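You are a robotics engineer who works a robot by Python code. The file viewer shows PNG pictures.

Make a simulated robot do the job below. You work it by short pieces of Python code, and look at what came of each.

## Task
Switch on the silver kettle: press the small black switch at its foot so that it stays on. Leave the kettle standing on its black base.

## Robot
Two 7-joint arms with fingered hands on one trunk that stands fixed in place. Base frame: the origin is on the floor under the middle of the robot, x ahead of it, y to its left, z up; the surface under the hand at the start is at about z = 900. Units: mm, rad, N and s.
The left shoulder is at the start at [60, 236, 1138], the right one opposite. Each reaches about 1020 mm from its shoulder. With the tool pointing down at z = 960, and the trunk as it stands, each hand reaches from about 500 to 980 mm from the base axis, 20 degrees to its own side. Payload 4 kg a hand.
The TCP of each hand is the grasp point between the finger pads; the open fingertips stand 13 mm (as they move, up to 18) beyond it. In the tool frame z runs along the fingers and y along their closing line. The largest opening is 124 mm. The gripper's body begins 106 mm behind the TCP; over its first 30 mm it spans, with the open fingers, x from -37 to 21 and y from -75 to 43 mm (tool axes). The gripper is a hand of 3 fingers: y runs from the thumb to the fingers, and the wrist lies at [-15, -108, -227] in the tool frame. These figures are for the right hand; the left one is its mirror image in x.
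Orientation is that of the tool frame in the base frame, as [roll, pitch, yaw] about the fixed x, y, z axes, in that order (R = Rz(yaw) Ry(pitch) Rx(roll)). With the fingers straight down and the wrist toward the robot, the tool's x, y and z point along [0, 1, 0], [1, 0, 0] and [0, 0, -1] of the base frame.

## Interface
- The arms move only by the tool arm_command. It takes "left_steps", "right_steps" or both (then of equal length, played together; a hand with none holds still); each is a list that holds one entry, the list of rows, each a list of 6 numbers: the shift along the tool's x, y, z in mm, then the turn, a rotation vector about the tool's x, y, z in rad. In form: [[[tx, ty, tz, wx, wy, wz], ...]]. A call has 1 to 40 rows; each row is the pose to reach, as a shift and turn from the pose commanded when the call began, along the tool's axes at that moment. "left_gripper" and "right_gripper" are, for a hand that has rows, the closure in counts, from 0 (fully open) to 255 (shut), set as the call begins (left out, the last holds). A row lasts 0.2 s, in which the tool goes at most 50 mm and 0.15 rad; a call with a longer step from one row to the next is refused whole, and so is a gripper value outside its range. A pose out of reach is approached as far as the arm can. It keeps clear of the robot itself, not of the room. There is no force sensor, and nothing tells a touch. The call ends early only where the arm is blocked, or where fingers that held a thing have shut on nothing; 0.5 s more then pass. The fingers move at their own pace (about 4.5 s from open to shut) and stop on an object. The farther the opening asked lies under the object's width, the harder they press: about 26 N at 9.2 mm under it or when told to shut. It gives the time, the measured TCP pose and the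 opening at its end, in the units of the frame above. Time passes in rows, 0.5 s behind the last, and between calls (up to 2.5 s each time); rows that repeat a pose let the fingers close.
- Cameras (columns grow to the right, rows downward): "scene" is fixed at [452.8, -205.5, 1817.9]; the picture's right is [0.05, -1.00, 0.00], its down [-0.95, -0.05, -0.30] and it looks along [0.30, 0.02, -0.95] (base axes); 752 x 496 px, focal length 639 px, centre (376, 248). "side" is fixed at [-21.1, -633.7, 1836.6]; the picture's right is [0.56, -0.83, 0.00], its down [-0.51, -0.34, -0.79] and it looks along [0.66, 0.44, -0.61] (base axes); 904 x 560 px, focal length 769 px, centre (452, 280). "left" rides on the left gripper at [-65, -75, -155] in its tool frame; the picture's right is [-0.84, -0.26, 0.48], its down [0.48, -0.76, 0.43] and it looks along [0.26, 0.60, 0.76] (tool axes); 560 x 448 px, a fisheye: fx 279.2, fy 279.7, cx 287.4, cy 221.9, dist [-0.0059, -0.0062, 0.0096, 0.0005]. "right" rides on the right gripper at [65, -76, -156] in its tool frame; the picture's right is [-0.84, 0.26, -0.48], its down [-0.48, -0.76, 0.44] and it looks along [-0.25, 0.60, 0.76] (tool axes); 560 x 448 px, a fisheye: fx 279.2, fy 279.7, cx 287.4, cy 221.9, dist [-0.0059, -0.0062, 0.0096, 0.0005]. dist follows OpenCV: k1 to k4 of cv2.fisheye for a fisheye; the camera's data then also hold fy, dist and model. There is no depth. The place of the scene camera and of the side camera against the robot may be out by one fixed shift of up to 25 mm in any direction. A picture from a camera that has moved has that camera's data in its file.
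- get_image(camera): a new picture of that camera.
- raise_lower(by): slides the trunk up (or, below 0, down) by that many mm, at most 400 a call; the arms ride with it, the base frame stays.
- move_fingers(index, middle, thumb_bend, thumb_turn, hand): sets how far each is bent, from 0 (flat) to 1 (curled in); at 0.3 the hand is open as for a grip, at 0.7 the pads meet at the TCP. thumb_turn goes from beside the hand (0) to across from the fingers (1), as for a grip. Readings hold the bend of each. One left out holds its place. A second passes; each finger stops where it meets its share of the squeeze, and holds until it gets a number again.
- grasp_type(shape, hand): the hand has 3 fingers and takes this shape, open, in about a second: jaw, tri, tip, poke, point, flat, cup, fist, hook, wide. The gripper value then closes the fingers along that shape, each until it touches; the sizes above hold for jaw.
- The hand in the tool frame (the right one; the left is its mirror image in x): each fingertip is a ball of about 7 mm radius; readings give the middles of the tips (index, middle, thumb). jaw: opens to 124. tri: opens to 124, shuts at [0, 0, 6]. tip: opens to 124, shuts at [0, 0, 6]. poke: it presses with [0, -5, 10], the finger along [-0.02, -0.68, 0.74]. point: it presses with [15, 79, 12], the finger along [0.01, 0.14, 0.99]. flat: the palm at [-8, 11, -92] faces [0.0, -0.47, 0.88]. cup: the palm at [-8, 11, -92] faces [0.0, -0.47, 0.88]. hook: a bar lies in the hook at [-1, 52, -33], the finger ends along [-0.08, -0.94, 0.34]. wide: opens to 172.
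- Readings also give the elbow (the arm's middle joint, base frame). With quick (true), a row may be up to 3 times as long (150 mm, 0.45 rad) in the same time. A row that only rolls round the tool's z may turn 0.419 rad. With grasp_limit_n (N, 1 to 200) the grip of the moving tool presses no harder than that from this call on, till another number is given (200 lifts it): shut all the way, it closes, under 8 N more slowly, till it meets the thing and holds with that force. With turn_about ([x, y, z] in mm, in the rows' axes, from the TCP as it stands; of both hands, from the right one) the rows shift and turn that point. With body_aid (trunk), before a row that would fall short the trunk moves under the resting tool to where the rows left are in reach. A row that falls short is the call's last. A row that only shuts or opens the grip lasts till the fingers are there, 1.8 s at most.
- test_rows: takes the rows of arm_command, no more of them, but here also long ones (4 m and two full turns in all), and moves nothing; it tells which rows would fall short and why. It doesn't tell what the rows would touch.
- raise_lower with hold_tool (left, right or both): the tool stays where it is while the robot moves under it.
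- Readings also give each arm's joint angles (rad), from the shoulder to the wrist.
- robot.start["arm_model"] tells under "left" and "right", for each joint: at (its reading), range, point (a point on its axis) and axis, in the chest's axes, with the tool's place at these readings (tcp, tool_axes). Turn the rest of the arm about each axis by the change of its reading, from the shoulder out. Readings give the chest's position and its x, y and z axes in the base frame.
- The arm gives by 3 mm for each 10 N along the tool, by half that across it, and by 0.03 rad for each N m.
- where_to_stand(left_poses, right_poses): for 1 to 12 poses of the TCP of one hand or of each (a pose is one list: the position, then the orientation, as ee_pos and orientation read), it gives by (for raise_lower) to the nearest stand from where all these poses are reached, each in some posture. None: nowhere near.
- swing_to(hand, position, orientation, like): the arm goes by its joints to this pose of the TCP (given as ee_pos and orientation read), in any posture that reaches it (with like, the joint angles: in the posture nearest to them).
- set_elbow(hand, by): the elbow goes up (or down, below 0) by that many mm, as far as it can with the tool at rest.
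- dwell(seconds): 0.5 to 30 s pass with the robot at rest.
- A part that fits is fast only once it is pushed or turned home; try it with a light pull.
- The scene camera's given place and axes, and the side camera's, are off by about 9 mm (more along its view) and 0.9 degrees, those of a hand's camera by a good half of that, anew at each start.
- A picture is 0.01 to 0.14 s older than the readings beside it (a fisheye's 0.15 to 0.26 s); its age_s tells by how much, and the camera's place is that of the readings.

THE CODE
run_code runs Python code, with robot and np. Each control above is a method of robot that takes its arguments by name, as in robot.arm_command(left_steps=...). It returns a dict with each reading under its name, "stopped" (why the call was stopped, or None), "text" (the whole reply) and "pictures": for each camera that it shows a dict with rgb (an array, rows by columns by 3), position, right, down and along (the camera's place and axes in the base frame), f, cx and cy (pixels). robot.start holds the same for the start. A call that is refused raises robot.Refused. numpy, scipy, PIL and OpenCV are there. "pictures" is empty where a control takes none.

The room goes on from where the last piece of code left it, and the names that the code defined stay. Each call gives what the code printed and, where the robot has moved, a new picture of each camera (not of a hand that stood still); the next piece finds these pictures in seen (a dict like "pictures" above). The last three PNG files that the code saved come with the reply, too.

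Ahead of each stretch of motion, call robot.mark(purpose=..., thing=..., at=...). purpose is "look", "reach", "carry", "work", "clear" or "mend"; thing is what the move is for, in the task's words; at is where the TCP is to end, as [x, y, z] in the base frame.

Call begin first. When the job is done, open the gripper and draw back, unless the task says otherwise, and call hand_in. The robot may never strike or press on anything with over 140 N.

Request:
begin()

```text
The code runs in /workdir/runs/start0.
clock: 0.0
left_ee_pos: [600.0, -5.6, 1242.8]
left_orientation: [-3.14, 0.001, 1.571]
left_width: 123.7
left_shape: jaw
left_bend: [0.3, 0.3, 0.3, 0.98]
left_fingertips: [[-8.3, 68.8, 5.0], [9.0, 69.1, 5.3], [-0.2, -69.3, 2.5]]
left_joint angles: [-0.618, 0.389, 0.038, 1.609, -0.827, 0.939, 0.972]
left_elbow: [212.6, 257.9, 1507.9]
right_ee_pos: [456.0, -376.9, 1258.1]
right_orientation: [-3.141, -0.001, 1.571]
right_width: 123.9
right_shape: jaw
right_bend: [0.3, 0.3, 0.3, 0.98]
right_fingertips: [[7.9, 68.2, 5.2], [-9.0, 69.8, 4.8], [0.4, -69.2, 2.8]]
right_joint angles: [0.11, -0.314, 0.012, 2.018, -0.309, 0.766, -0.066]
right_elbow: [-26.7, -360.8, 1509.0]
trunk travel left (down, up): [-501.0, 89.0]
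chest position: [3.3, -1.4, 1138.8]
chest axes: [[1.0, 0.0, -0.0012], [0.0, 1.0, 0.0007], [0.0012, -0.0007, 1.0]]
at 0 s; pictures: scene, right, left, side
```

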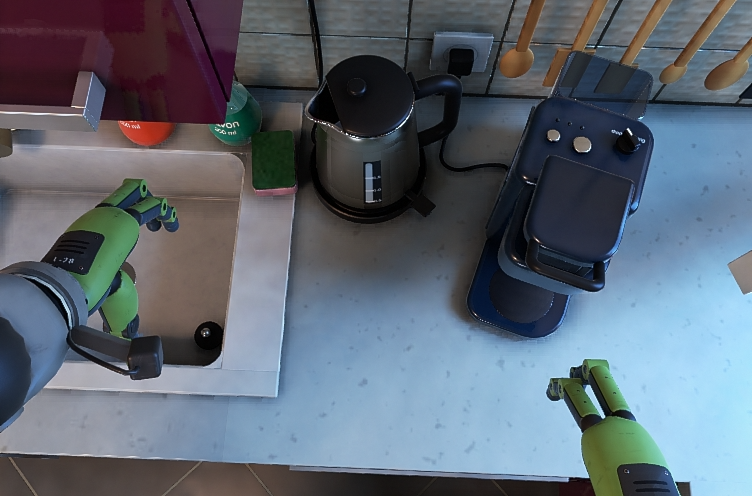

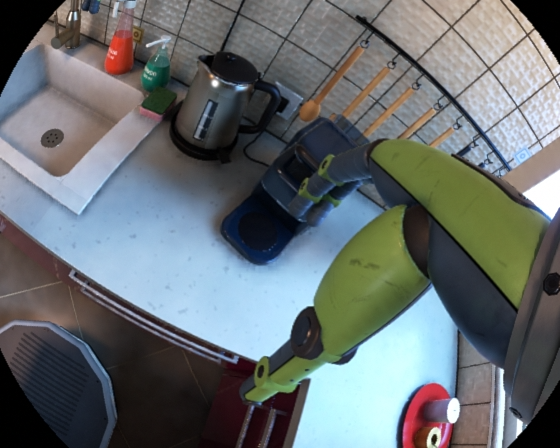

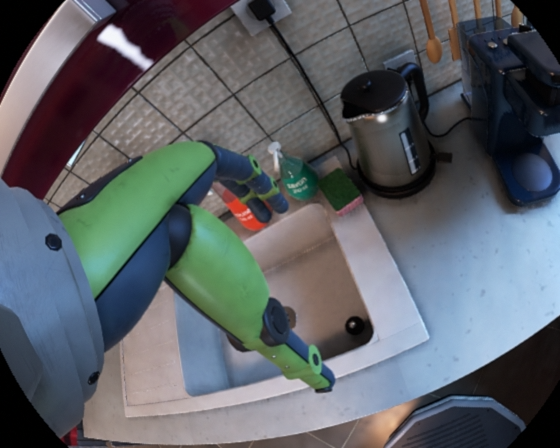

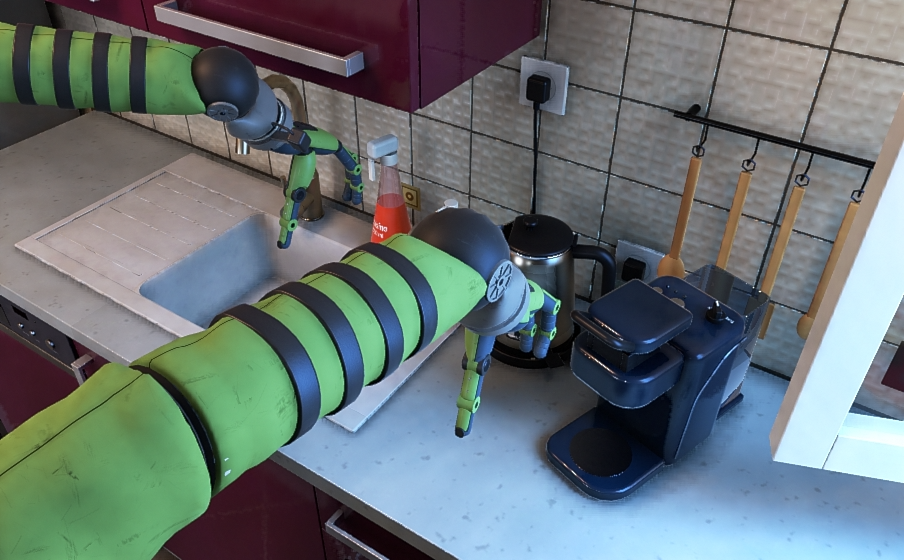

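```python
from PIL import Image
import cv2
S=robot.start
print(S.keys())
P=S['pictures']
for k,v in P.items():
    print(k,{a:b for a,b in v.items() if a!='rgb'})
def crop(p,box,s,name):
    im=Image.fromarray(p['rgb']).crop(box)
    im=im.resize((im.width*s,im.height*s),Image.BICUBIC)
    a=np.array(im).astype(float)/255
    a=(a**0.6*255).astype(np.uint8)
    Image.fromarray(a).save(name)
crop(P['scene'],(290,40,490,240),5,'a.png')
crop(P['right'],(160,40,300,180),7,'b.png')
crop(P['left'],(330,60,480,210),7,'c.png')
print(S['arm_model'])
```

```text
dict_keys(['stopped', 'text', 'clock', 'left_ee_pos', 'left_orientation', 'left_width', 'left_shape', 'left_bend', 'left_fingertips', 'left_joint angles', 'left_elbow', 'right_ee_pos', 'right_orientation', 'right_width', 'right_shape', 'right_bend', 'right_fingertips', 'right_joint angles', 'right_elbow', 'trunk travel left (down, up)', 'chest position', 'chest axes', 'pictures', 'arm_model'])
scene {'position': array([ 452.8, -205.5, 1817.9]), 'right': array([ 0.0536, -0.9986,  0.    ]), 'down': array([-0.9511, -0.051 , -0.3047]), 'along': array([ 0.3043,  0.0163, -0.9524]), 'f': 639.1, 'cx': 376.0, 'cy': 248.0, 'age_s': 0.019}
right {'position': array([ 379.2, -312.2, 1412.7]), 'right': array([ 0.257 , -0.8378,  0.4816]), 'down': array([-0.7604, -0.4829, -0.4343]), 'along': array([ 0.5964, -0.2545, -0.7612]), 'f': 279.2, 'cx': 287.4, 'cy': 221.9, 'fy': 279.7, 'dist': array([-0.0059, -0.0062,  0.0096,  0.0005]), 'model': 'fisheye', 'age_s': 0.231}
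left {'position': array([ 525.9,  -73.5, 1399.1]), 'right': array([-0.2575, -0.8368, -0.4832]), 'down': array([-0.7601,  0.4841, -0.4334]), 'along': array([ 0.5966,  0.2557, -0.7608]), 'f': 279.2, 'cx': 287.4, 'cy': 221.9, 'fy': 279.7, 'dist': array([-0.0059, -0.0062,  0.0096,  0.0005]), 'model': 'fisheye', 'age_s': 0.22}
side {'position': array([ -21.1, -633.7, 1836.6]), 'right': array([ 0.556 , -0.8312,  0.    ]), 'down': array([-0.5112, -0.3419, -0.7886]), 'along': array([ 0.6555,  0.4384, -0.615 ]), 'f': 769.3, 'cx': 452.0, 'cy': 280.0, 'age_s': 0.037}
{'left': {'at': [-0.61785, 0.38868, 0.03892, 1.60902, -0.82746, 0.93951, 0.97145], 'range': [[-2.25147, 2.25147], [-1.46608, 2.05949], [-2.56563, 2.56563], [0.03491, 2.56563], [-2.86234, 2.86234], [-2.00713, 2.00713], [-3.00197, 3.00197]], 'point': [[58.9, 177.3, -161.4], [58.7, 236.4, 0.2], [95.4, 249.8, 112.9], [209.8, 254.9, 369.6], [308.4, 179.0, 383.1], [490.1, 10.6, 333.7], [532.2, 10.6, 277.8]], 'axis': [[-0.0011, 0.3436, 0.9391], [0.5796, 0.7655, -0.2794], [-0.3078, -0.1119, -0.9449], [0.6085, 0.7403, -0.2858], [-0.7191, 0.6667, 0.1958], [0.6588, 0.5645, 0.4972], [-0.6027, 0.0006, 0.7979]], 'slides': [False, False, False, False, False, False, False], 'tcp': [597.9, -4.7, 107.1], 'tool_axes': [[0.0, 1.0, -0.0008], [1.0, 0.0, 0.0012], [0.0012, -0.0008, -1.0]]}, 'right': {'at': [0.10908, -0.31346, 0.01152, 2.0176, -0.30875, 0.7669, -0.0665], 'range': [[-2.25147, 2.25147], [-1.46608, 2.05949], [-2.56563, 2.56563], [0.03491, 2.56563], [-2.86234, 2.86234], [-2.00713, 2.00713], [-3.00197, 3.00197]], 'point': [[58.9, -175.9, -161.2], [58.7, -234.8, 0.5], [22.0, -269.8, 108.5], [-26.4, -359.2, 370.5], [96.0, -378.3, 388.3], [345.2, -390.0, 348.6], [387.3, -390.1, 292.7]], 'axis': [[0.0011, 0.3422, -0.9396], [0.1085, 0.934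, 0.3403], [-0.3076, -0.294, 0.905], [0.0976, 0.9363, 0.3373], [0.9865, -0.0462, -0.1572], [0.053, 0.9978, 0.0393], [0.6027, -0.0006, -0.798]], 'slides': [False, False, False, False, False, False, False], 'tcp': [453.0, -375.1, 122.0], 'tool_axes': [[0.0, 1.0, -0.0007], [1.0, 0.0, 0.0011], [0.0011, -0.0007, -1.0]]}}
at 0 s; pictures: a.png, b.png, c.png
```

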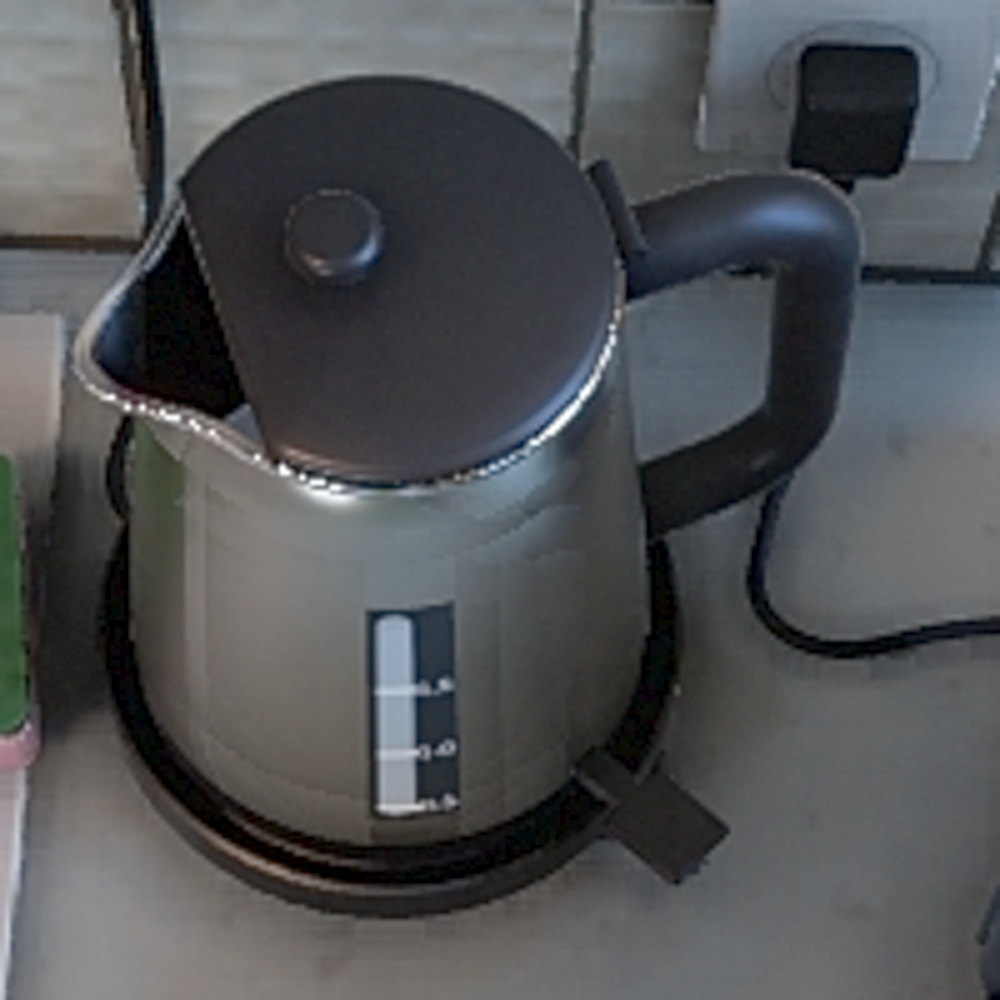

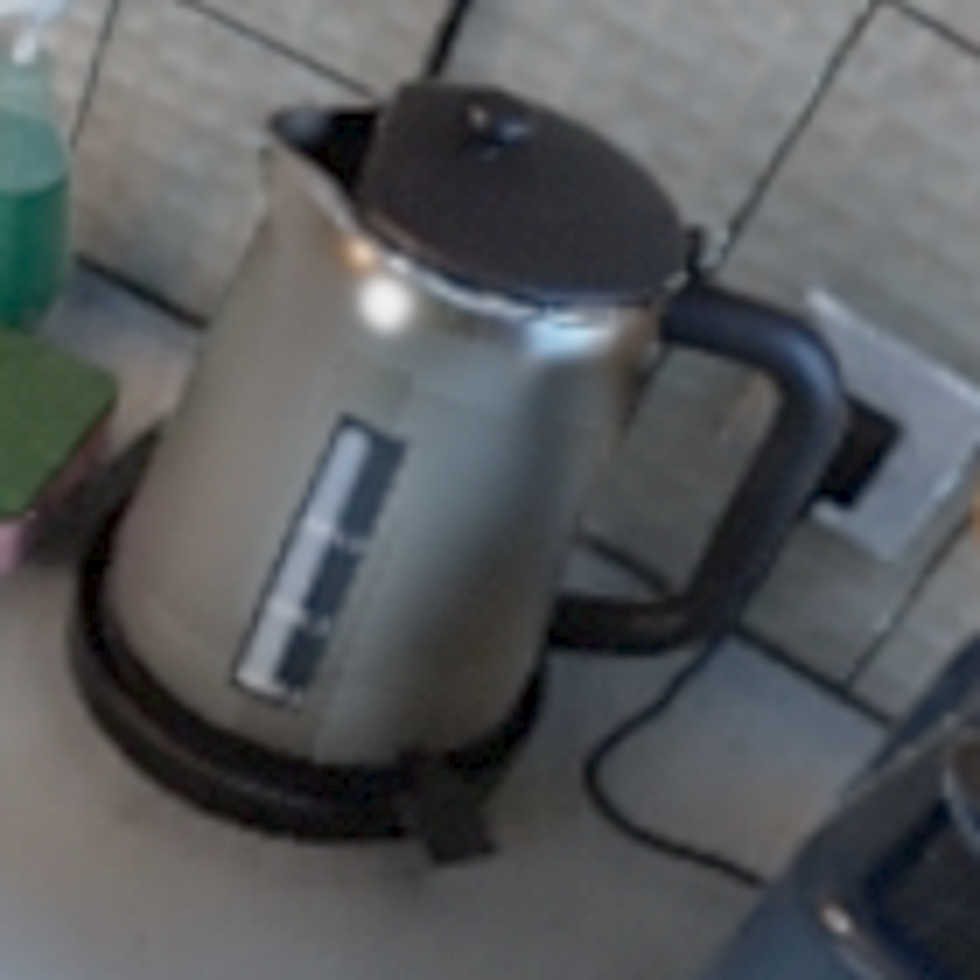

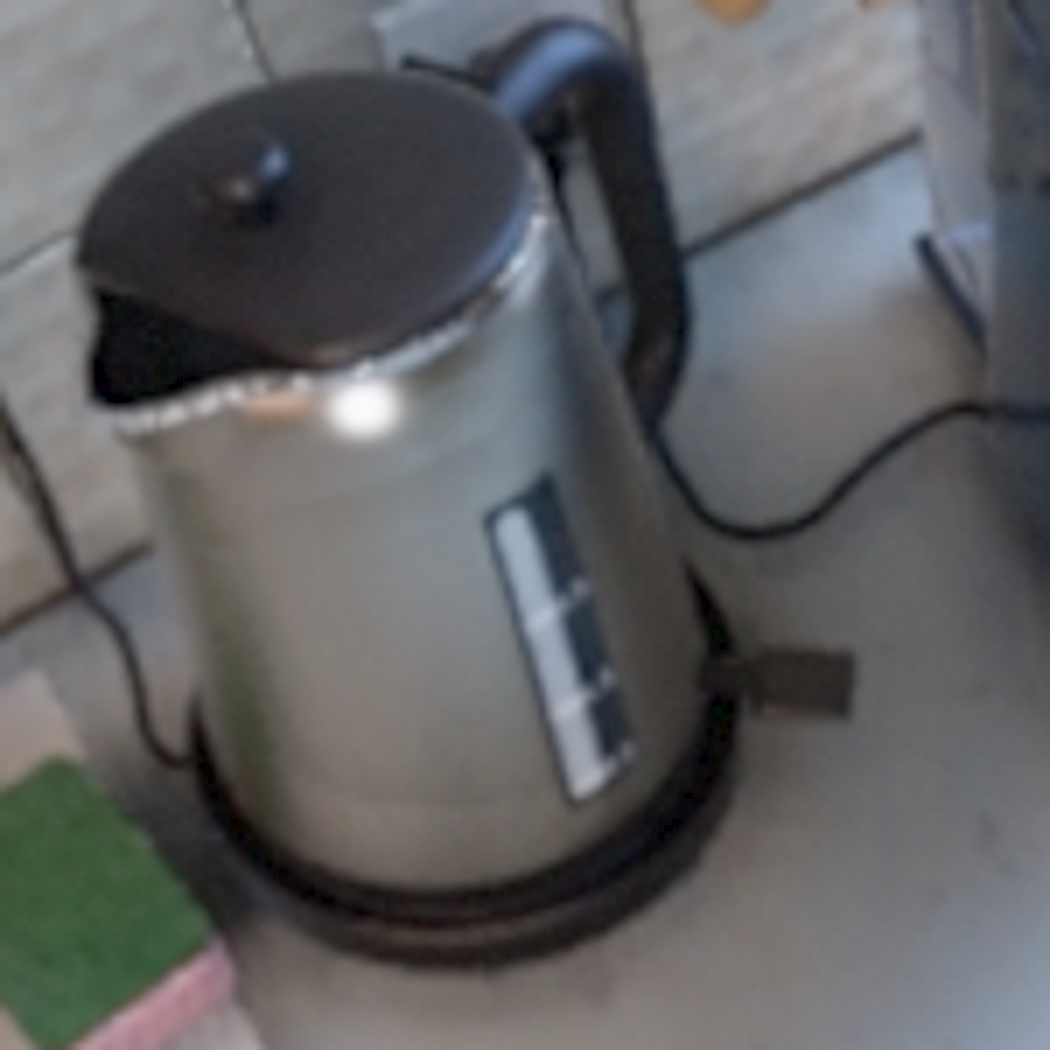

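```python
from scipy.spatial.transform import Rotation as Rot
np.set_printoptions(precision=2,suppress=True)
def Rc(p): return np.array([p['right'],p['down'],p['along']]).T
def ray(p,uv):
    u,v=uv
    if p.get('model')=='fisheye':
        K=np.array([[p['f'],0,p['cx']],[0,p['fy'],p['cy']],[0,0,1]])
        x,y=cv2.fisheye.undistortPoints(np.array([[[u,v]]],float),K,np.array(p['dist'],float))[0,0]
    else:
        x,y=(u-p['cx'])/p['f'],(v-p['cy'])/p['f']
    d=Rc(p)@np.array([x,y,1]); return np.array(p['position']),d/np.linalg.norm(d)
def proj(p,X):
    c=Rc(p).T@(np.array(X,float)-p['position'])
    if p.get('model')=='fisheye':
        r=np.hypot(c[0],c[1]); th=np.arctan2(r,c[2]); k=p['dist']
        td=th*(1+k[0]*th**2+k[1]*th**4+k[2]*th**6+k[3]*th**8)
        return np.array([p['cx']+p['f']*td*c[0]/r,p['cy']+p['fy']*td*c[1]/r])
    return np.array([p['cx']+p['f']*c[0]/c[2],p['cy']+p['f']*c[1]/c[2]])
def tri(obs):
    A=np.zeros((3,3));b=np.zeros(3);rs=[ray(p,uv) for p,uv in obs]
    for o,d in rs:
        M=np.eye(3)-np.outer(d,d);A+=M;b+=M@o
    X=np.linalg.solve(A,b)
    return X,np.array([np.linalg.norm(np.cross(X-o,d)) for o,d in rs])
def onz(p,uv,z):
    o,d=ray(p,uv);return o+d*(z-o[2])/d[2]
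sc=lambda x,y:(P['scene'],(290+x/5,40+y/5))
ri=lambda x,y:(P['right'],(160+x/7,40+y/7))
le=lambda x,y:(P['left'],(330+x/7,60+y/7))
print('c1',tri([sc(728,828),ri(497,850),le(855,655)]))
print('c2',tri([sc(678,882),ri(437,864),le(850,718)]))
print('root',tri([sc(590,762),ri(420,755),le(705,675)]))
print('knob',tri([sc(333,228),ri(497,112),le(245,170)]))
print('gaugeTL',tri([sc(368,610),ri(343,415),le(485,517)]))
print('gaugeTR',tri([sc(455,603),ri(408,442),le(552,476)]))
print('gaugeBL',tri([sc(372,818),ri(232,682),le(575,806)]))
print('handle',tri([sc(820,215),ri(815,360),le(580,50)]))
crop(P['side'],(440,180,800,520),3,'a.png')
crop(P['scene'],(400,170,460,230),14,'b.png')
```

```text
c1 (array([ 807.65, -283.92,  953.16]), array([13.28, 11.69,  9.09]))
c2 (array([ 791.53, -270.09,  951.3 ]), array([13.82, 11.65,  9.8 ]))
root (array([ 827.06, -244.33,  952.81]), array([14.71, 13.05,  9.4 ]))
knob (array([ 875.05, -173.07, 1144.68]), array([13.8 , 10.87,  4.42]))
gaugeTL (array([ 814.01, -182.9 , 1070.26]), array([14.13, 11.95,  7.29]))
gaugeTR (array([ 817.07, -203.59, 1069.51]), array([12.54, 11.11,  6.03]))
gaugeBL (array([ 800.08, -183.5 ,  968.53]), array([15.99, 12.74, 10.19]))
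handle (array([ 914.64, -289.13, 1100.7 ]), array([8.66, 9.4 , 3.77]))
at 0 s; pictures: a.png, b.png
```

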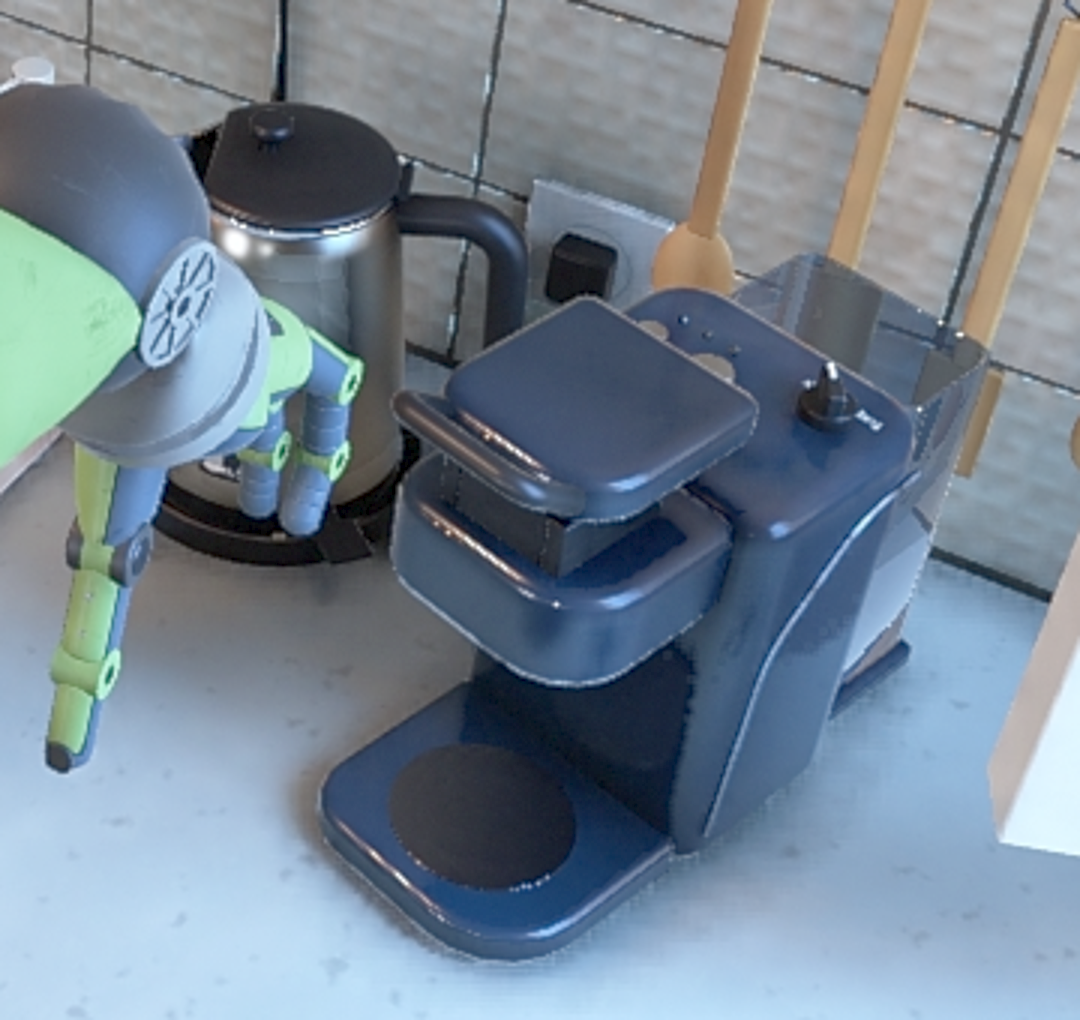

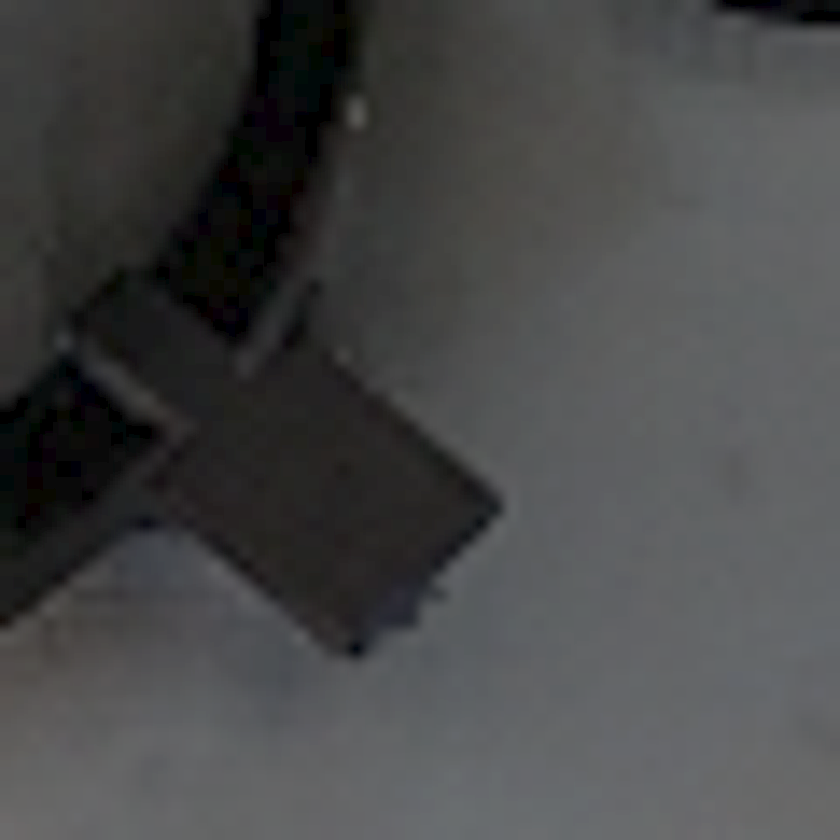

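```python
def crop(p,box,s,name,marks=(),g=0.6):
    im=Image.fromarray(p['rgb']).crop(box)
    im=im.resize((im.width*s,im.height*s),Image.BICUBIC)
    a=np.array(im).astype(float)/255
    a=np.ascontiguousarray((a**g*255).astype(np.uint8))
    for X in marks:
        uv=proj(p,X); q=((uv-np.array(box[:2]))*s)
        cv2.circle(a,(int(q[0]),int(q[1])),3,(255,0,0),-1)
    if name: Image.fromarray(a).save(name)
    return a
def pose(r,h): return np.array(r[h+'_ee_pos'],float),Rot.from_euler('xyz',r[h+'_orientation']).as_matrix()
def tips(r,h):
    p,R=pose(r,h);return [p+R@np.array(t) for t in r[h+'_fingertips']]
T=tips(S,'left')+tips(S,'right')
print(np.array(T))
a=[crop(P['scene'],(520,340,620,440),5,None,T),crop(P['scene'],(100,160,200,260),5,None,T),crop(P['side'],(260,160,385,285),4,None,T)]
b=[crop(P['side'],(440,320,565,445),4,None,T),crop(P['right'],(265,150,365,250),5,None,T),crop(P['right'],(220,330,320,430),5,None,T)]
c=[crop(P['left'],(210,140,310,240),5,None,T),crop(P['left'],(260,320,360,420),5,None,T),crop(P['scene'],(80,290,180,390),5,None,T)]
Image.fromarray(np.vstack([np.hstack(a),np.hstack(b),np.hstack(c)])).save('a.png')
crop(P['right'],(0,0,560,448),3,'b.png',g=0.8)
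crop(P['left'],(0,0,560,448),3,'c.png',g=0.8)
```

```text
[[ 668.79  -13.89 1237.7 ]
 [ 669.09    3.41 1237.38]
 [ 530.7    -5.82 1240.41]
 [ 524.2  -368.98 1252.87]
 [ 525.8  -385.88 1253.25]
 [ 386.8  -376.51 1255.34]]
at 0 s; pictures: a.png, b.png, c.png
```

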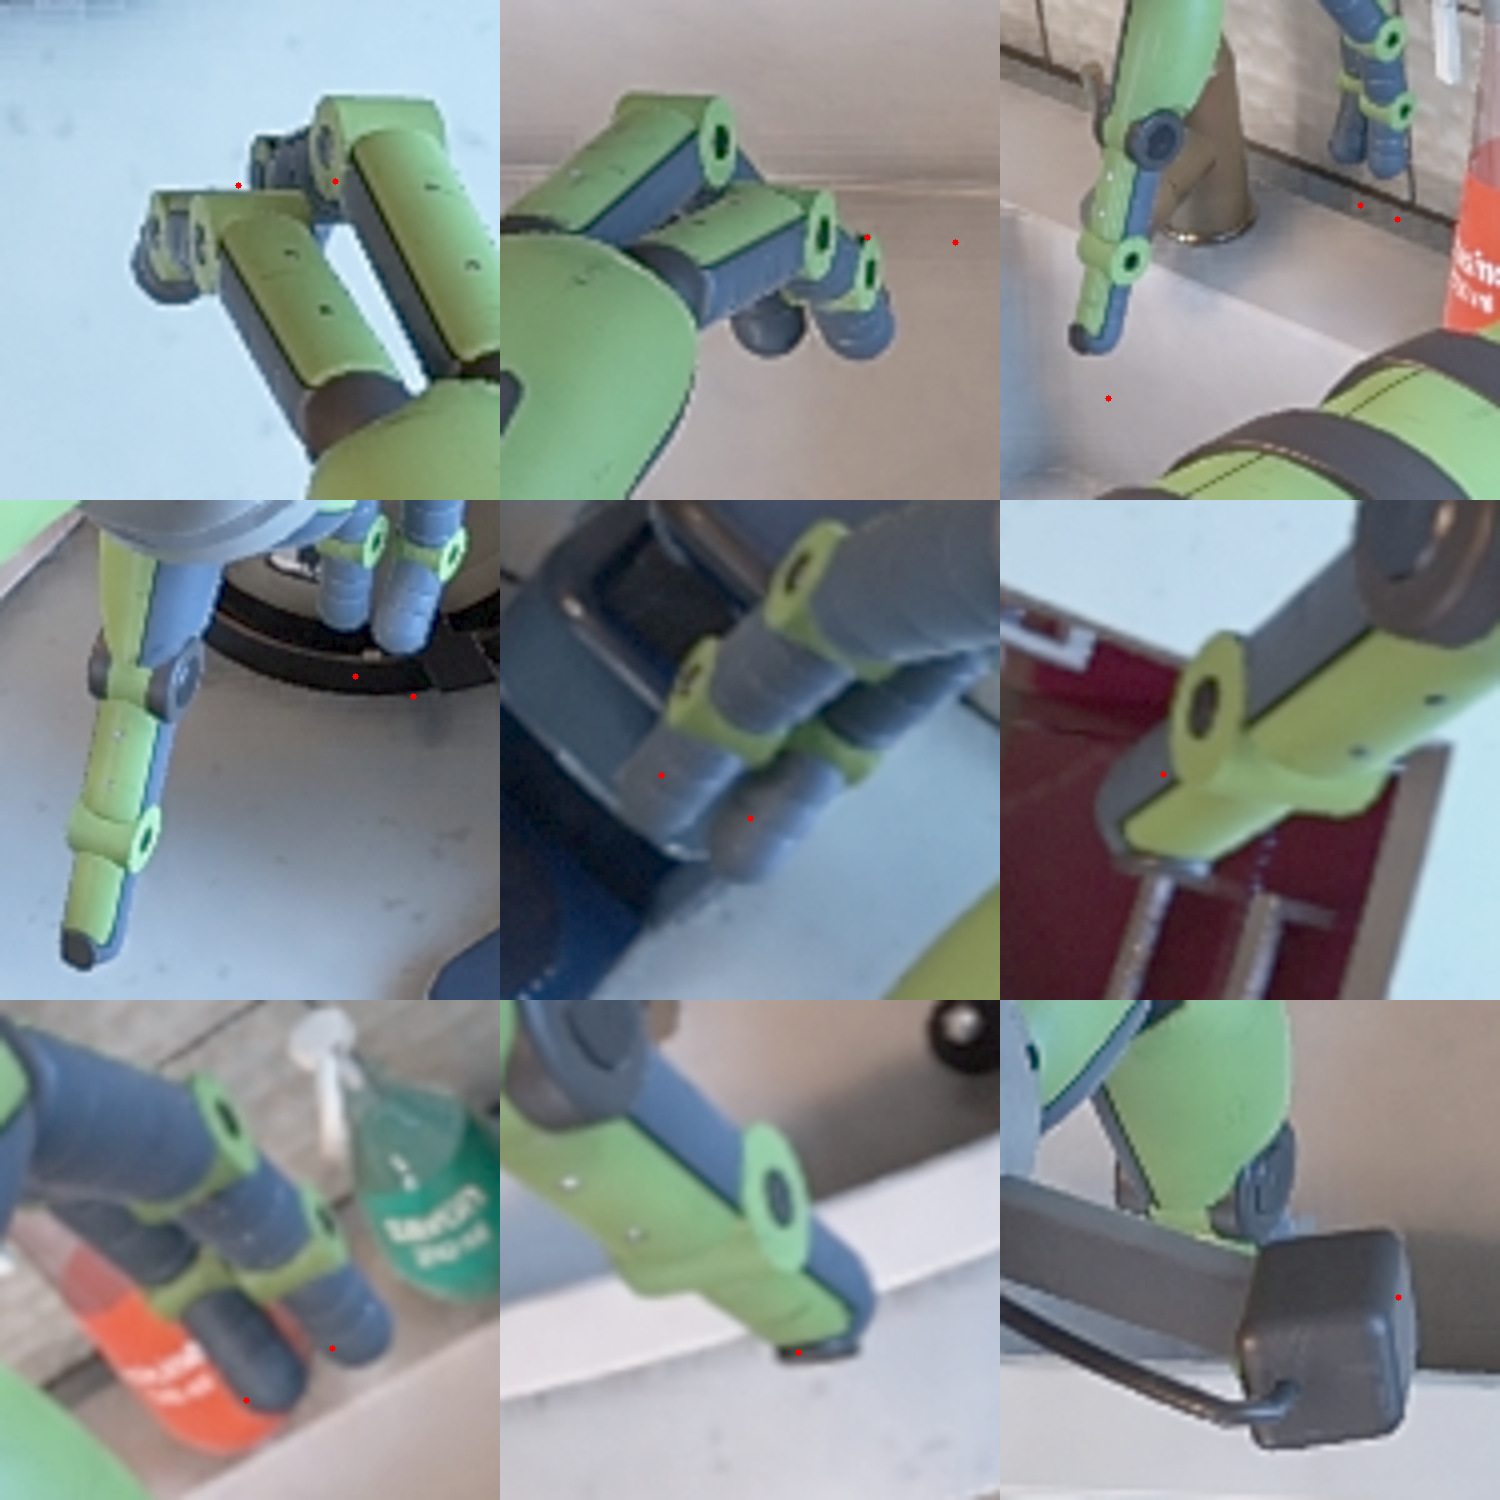

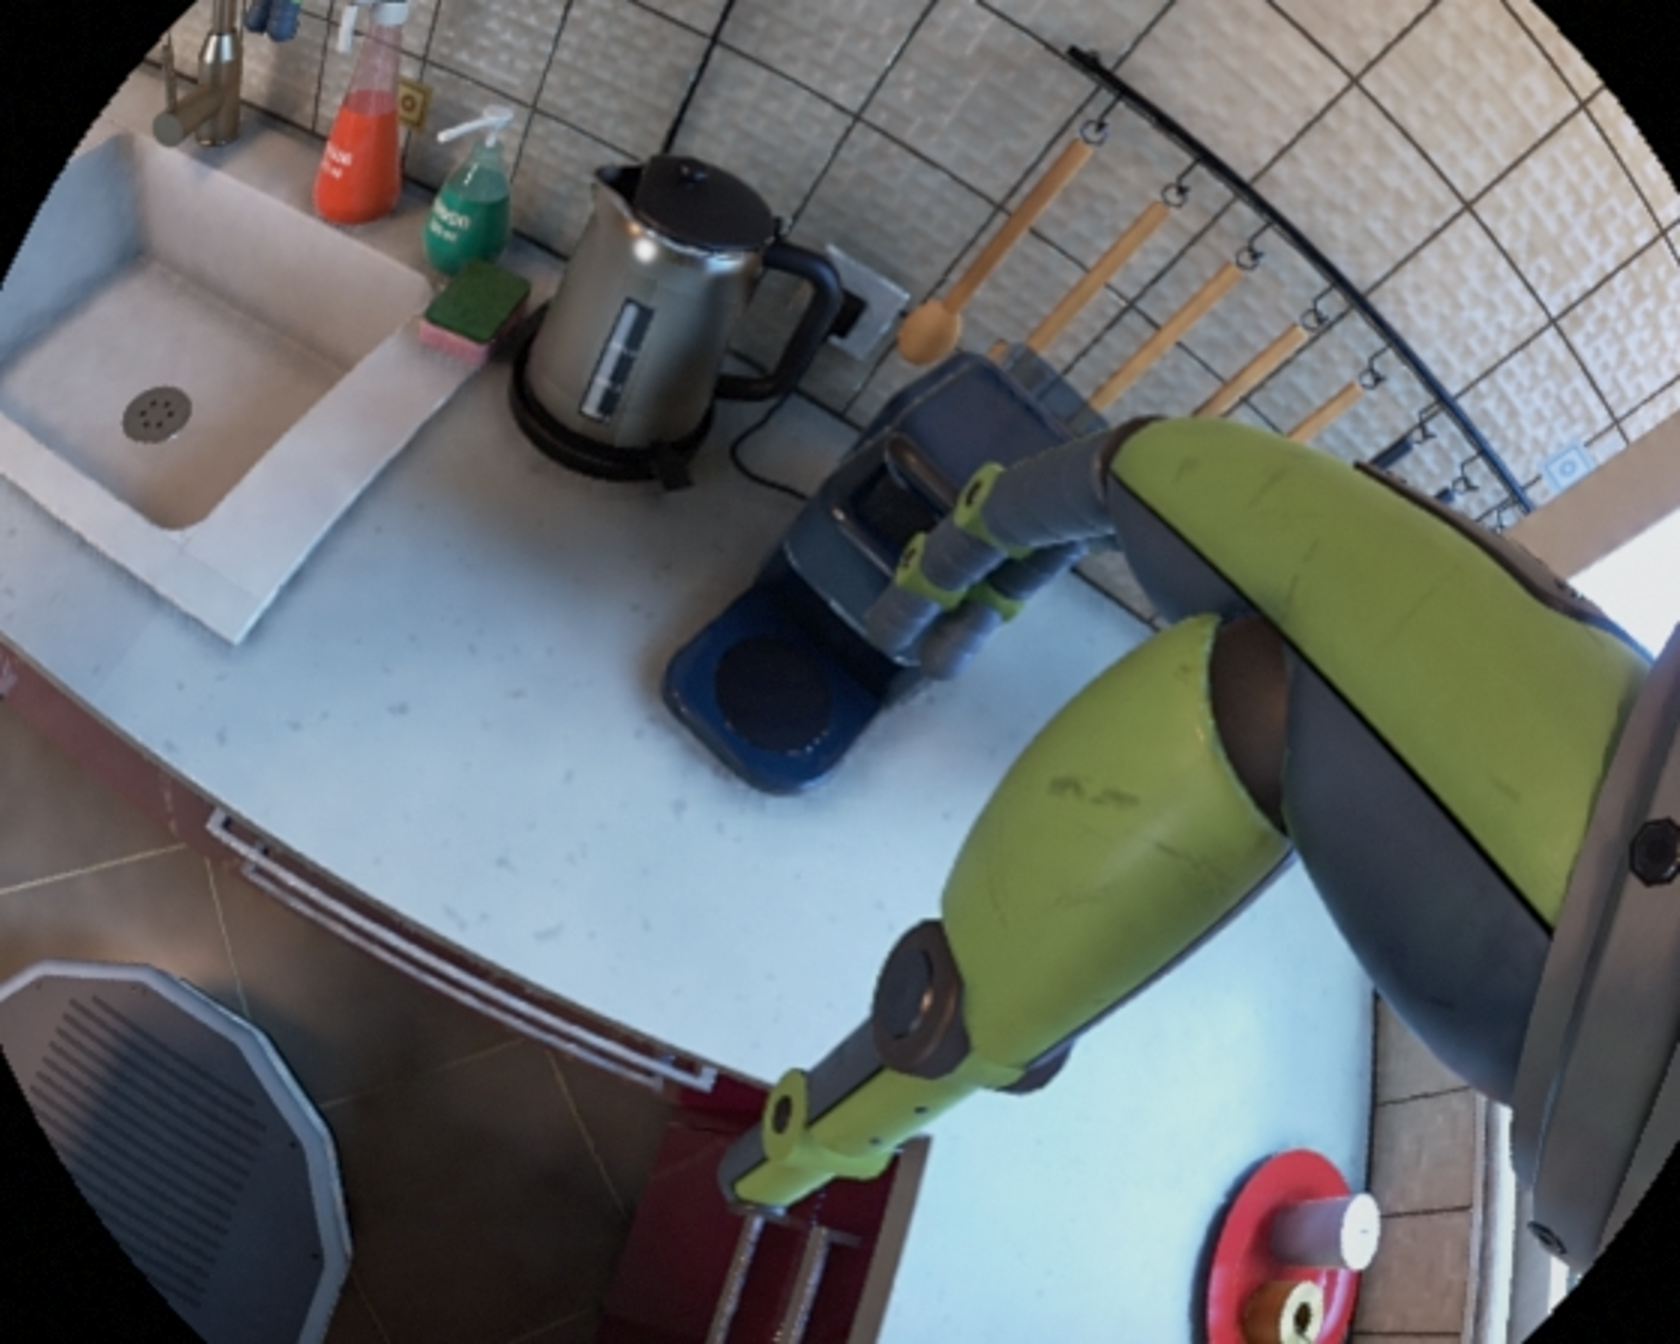

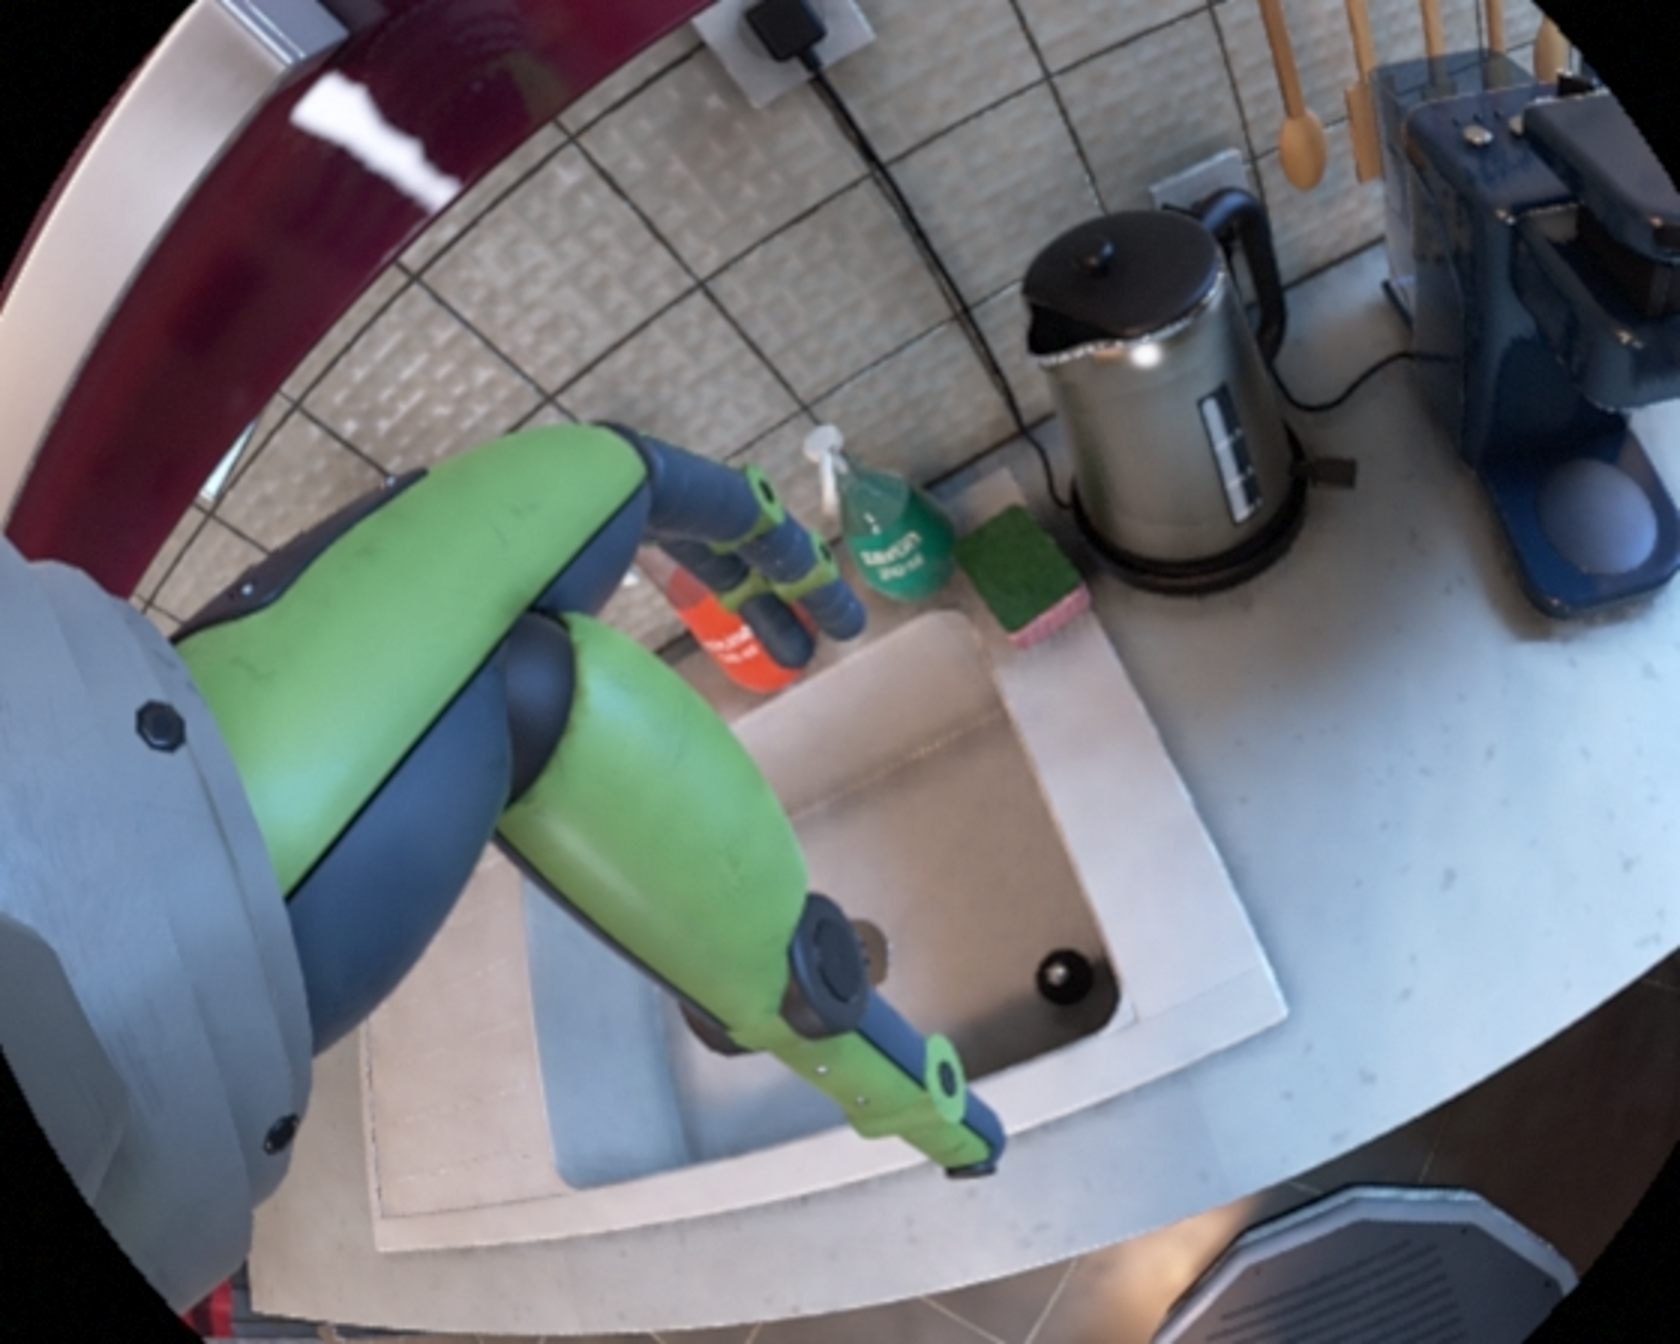

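```python
crop(P['scene'],(0,0,752,496),2,'d.png',g=0.8)
crop(P['side'],(0,0,904,560),2,'e.png',g=0.8)
```

```text
at 0 s; pictures: d.png, e.png
```

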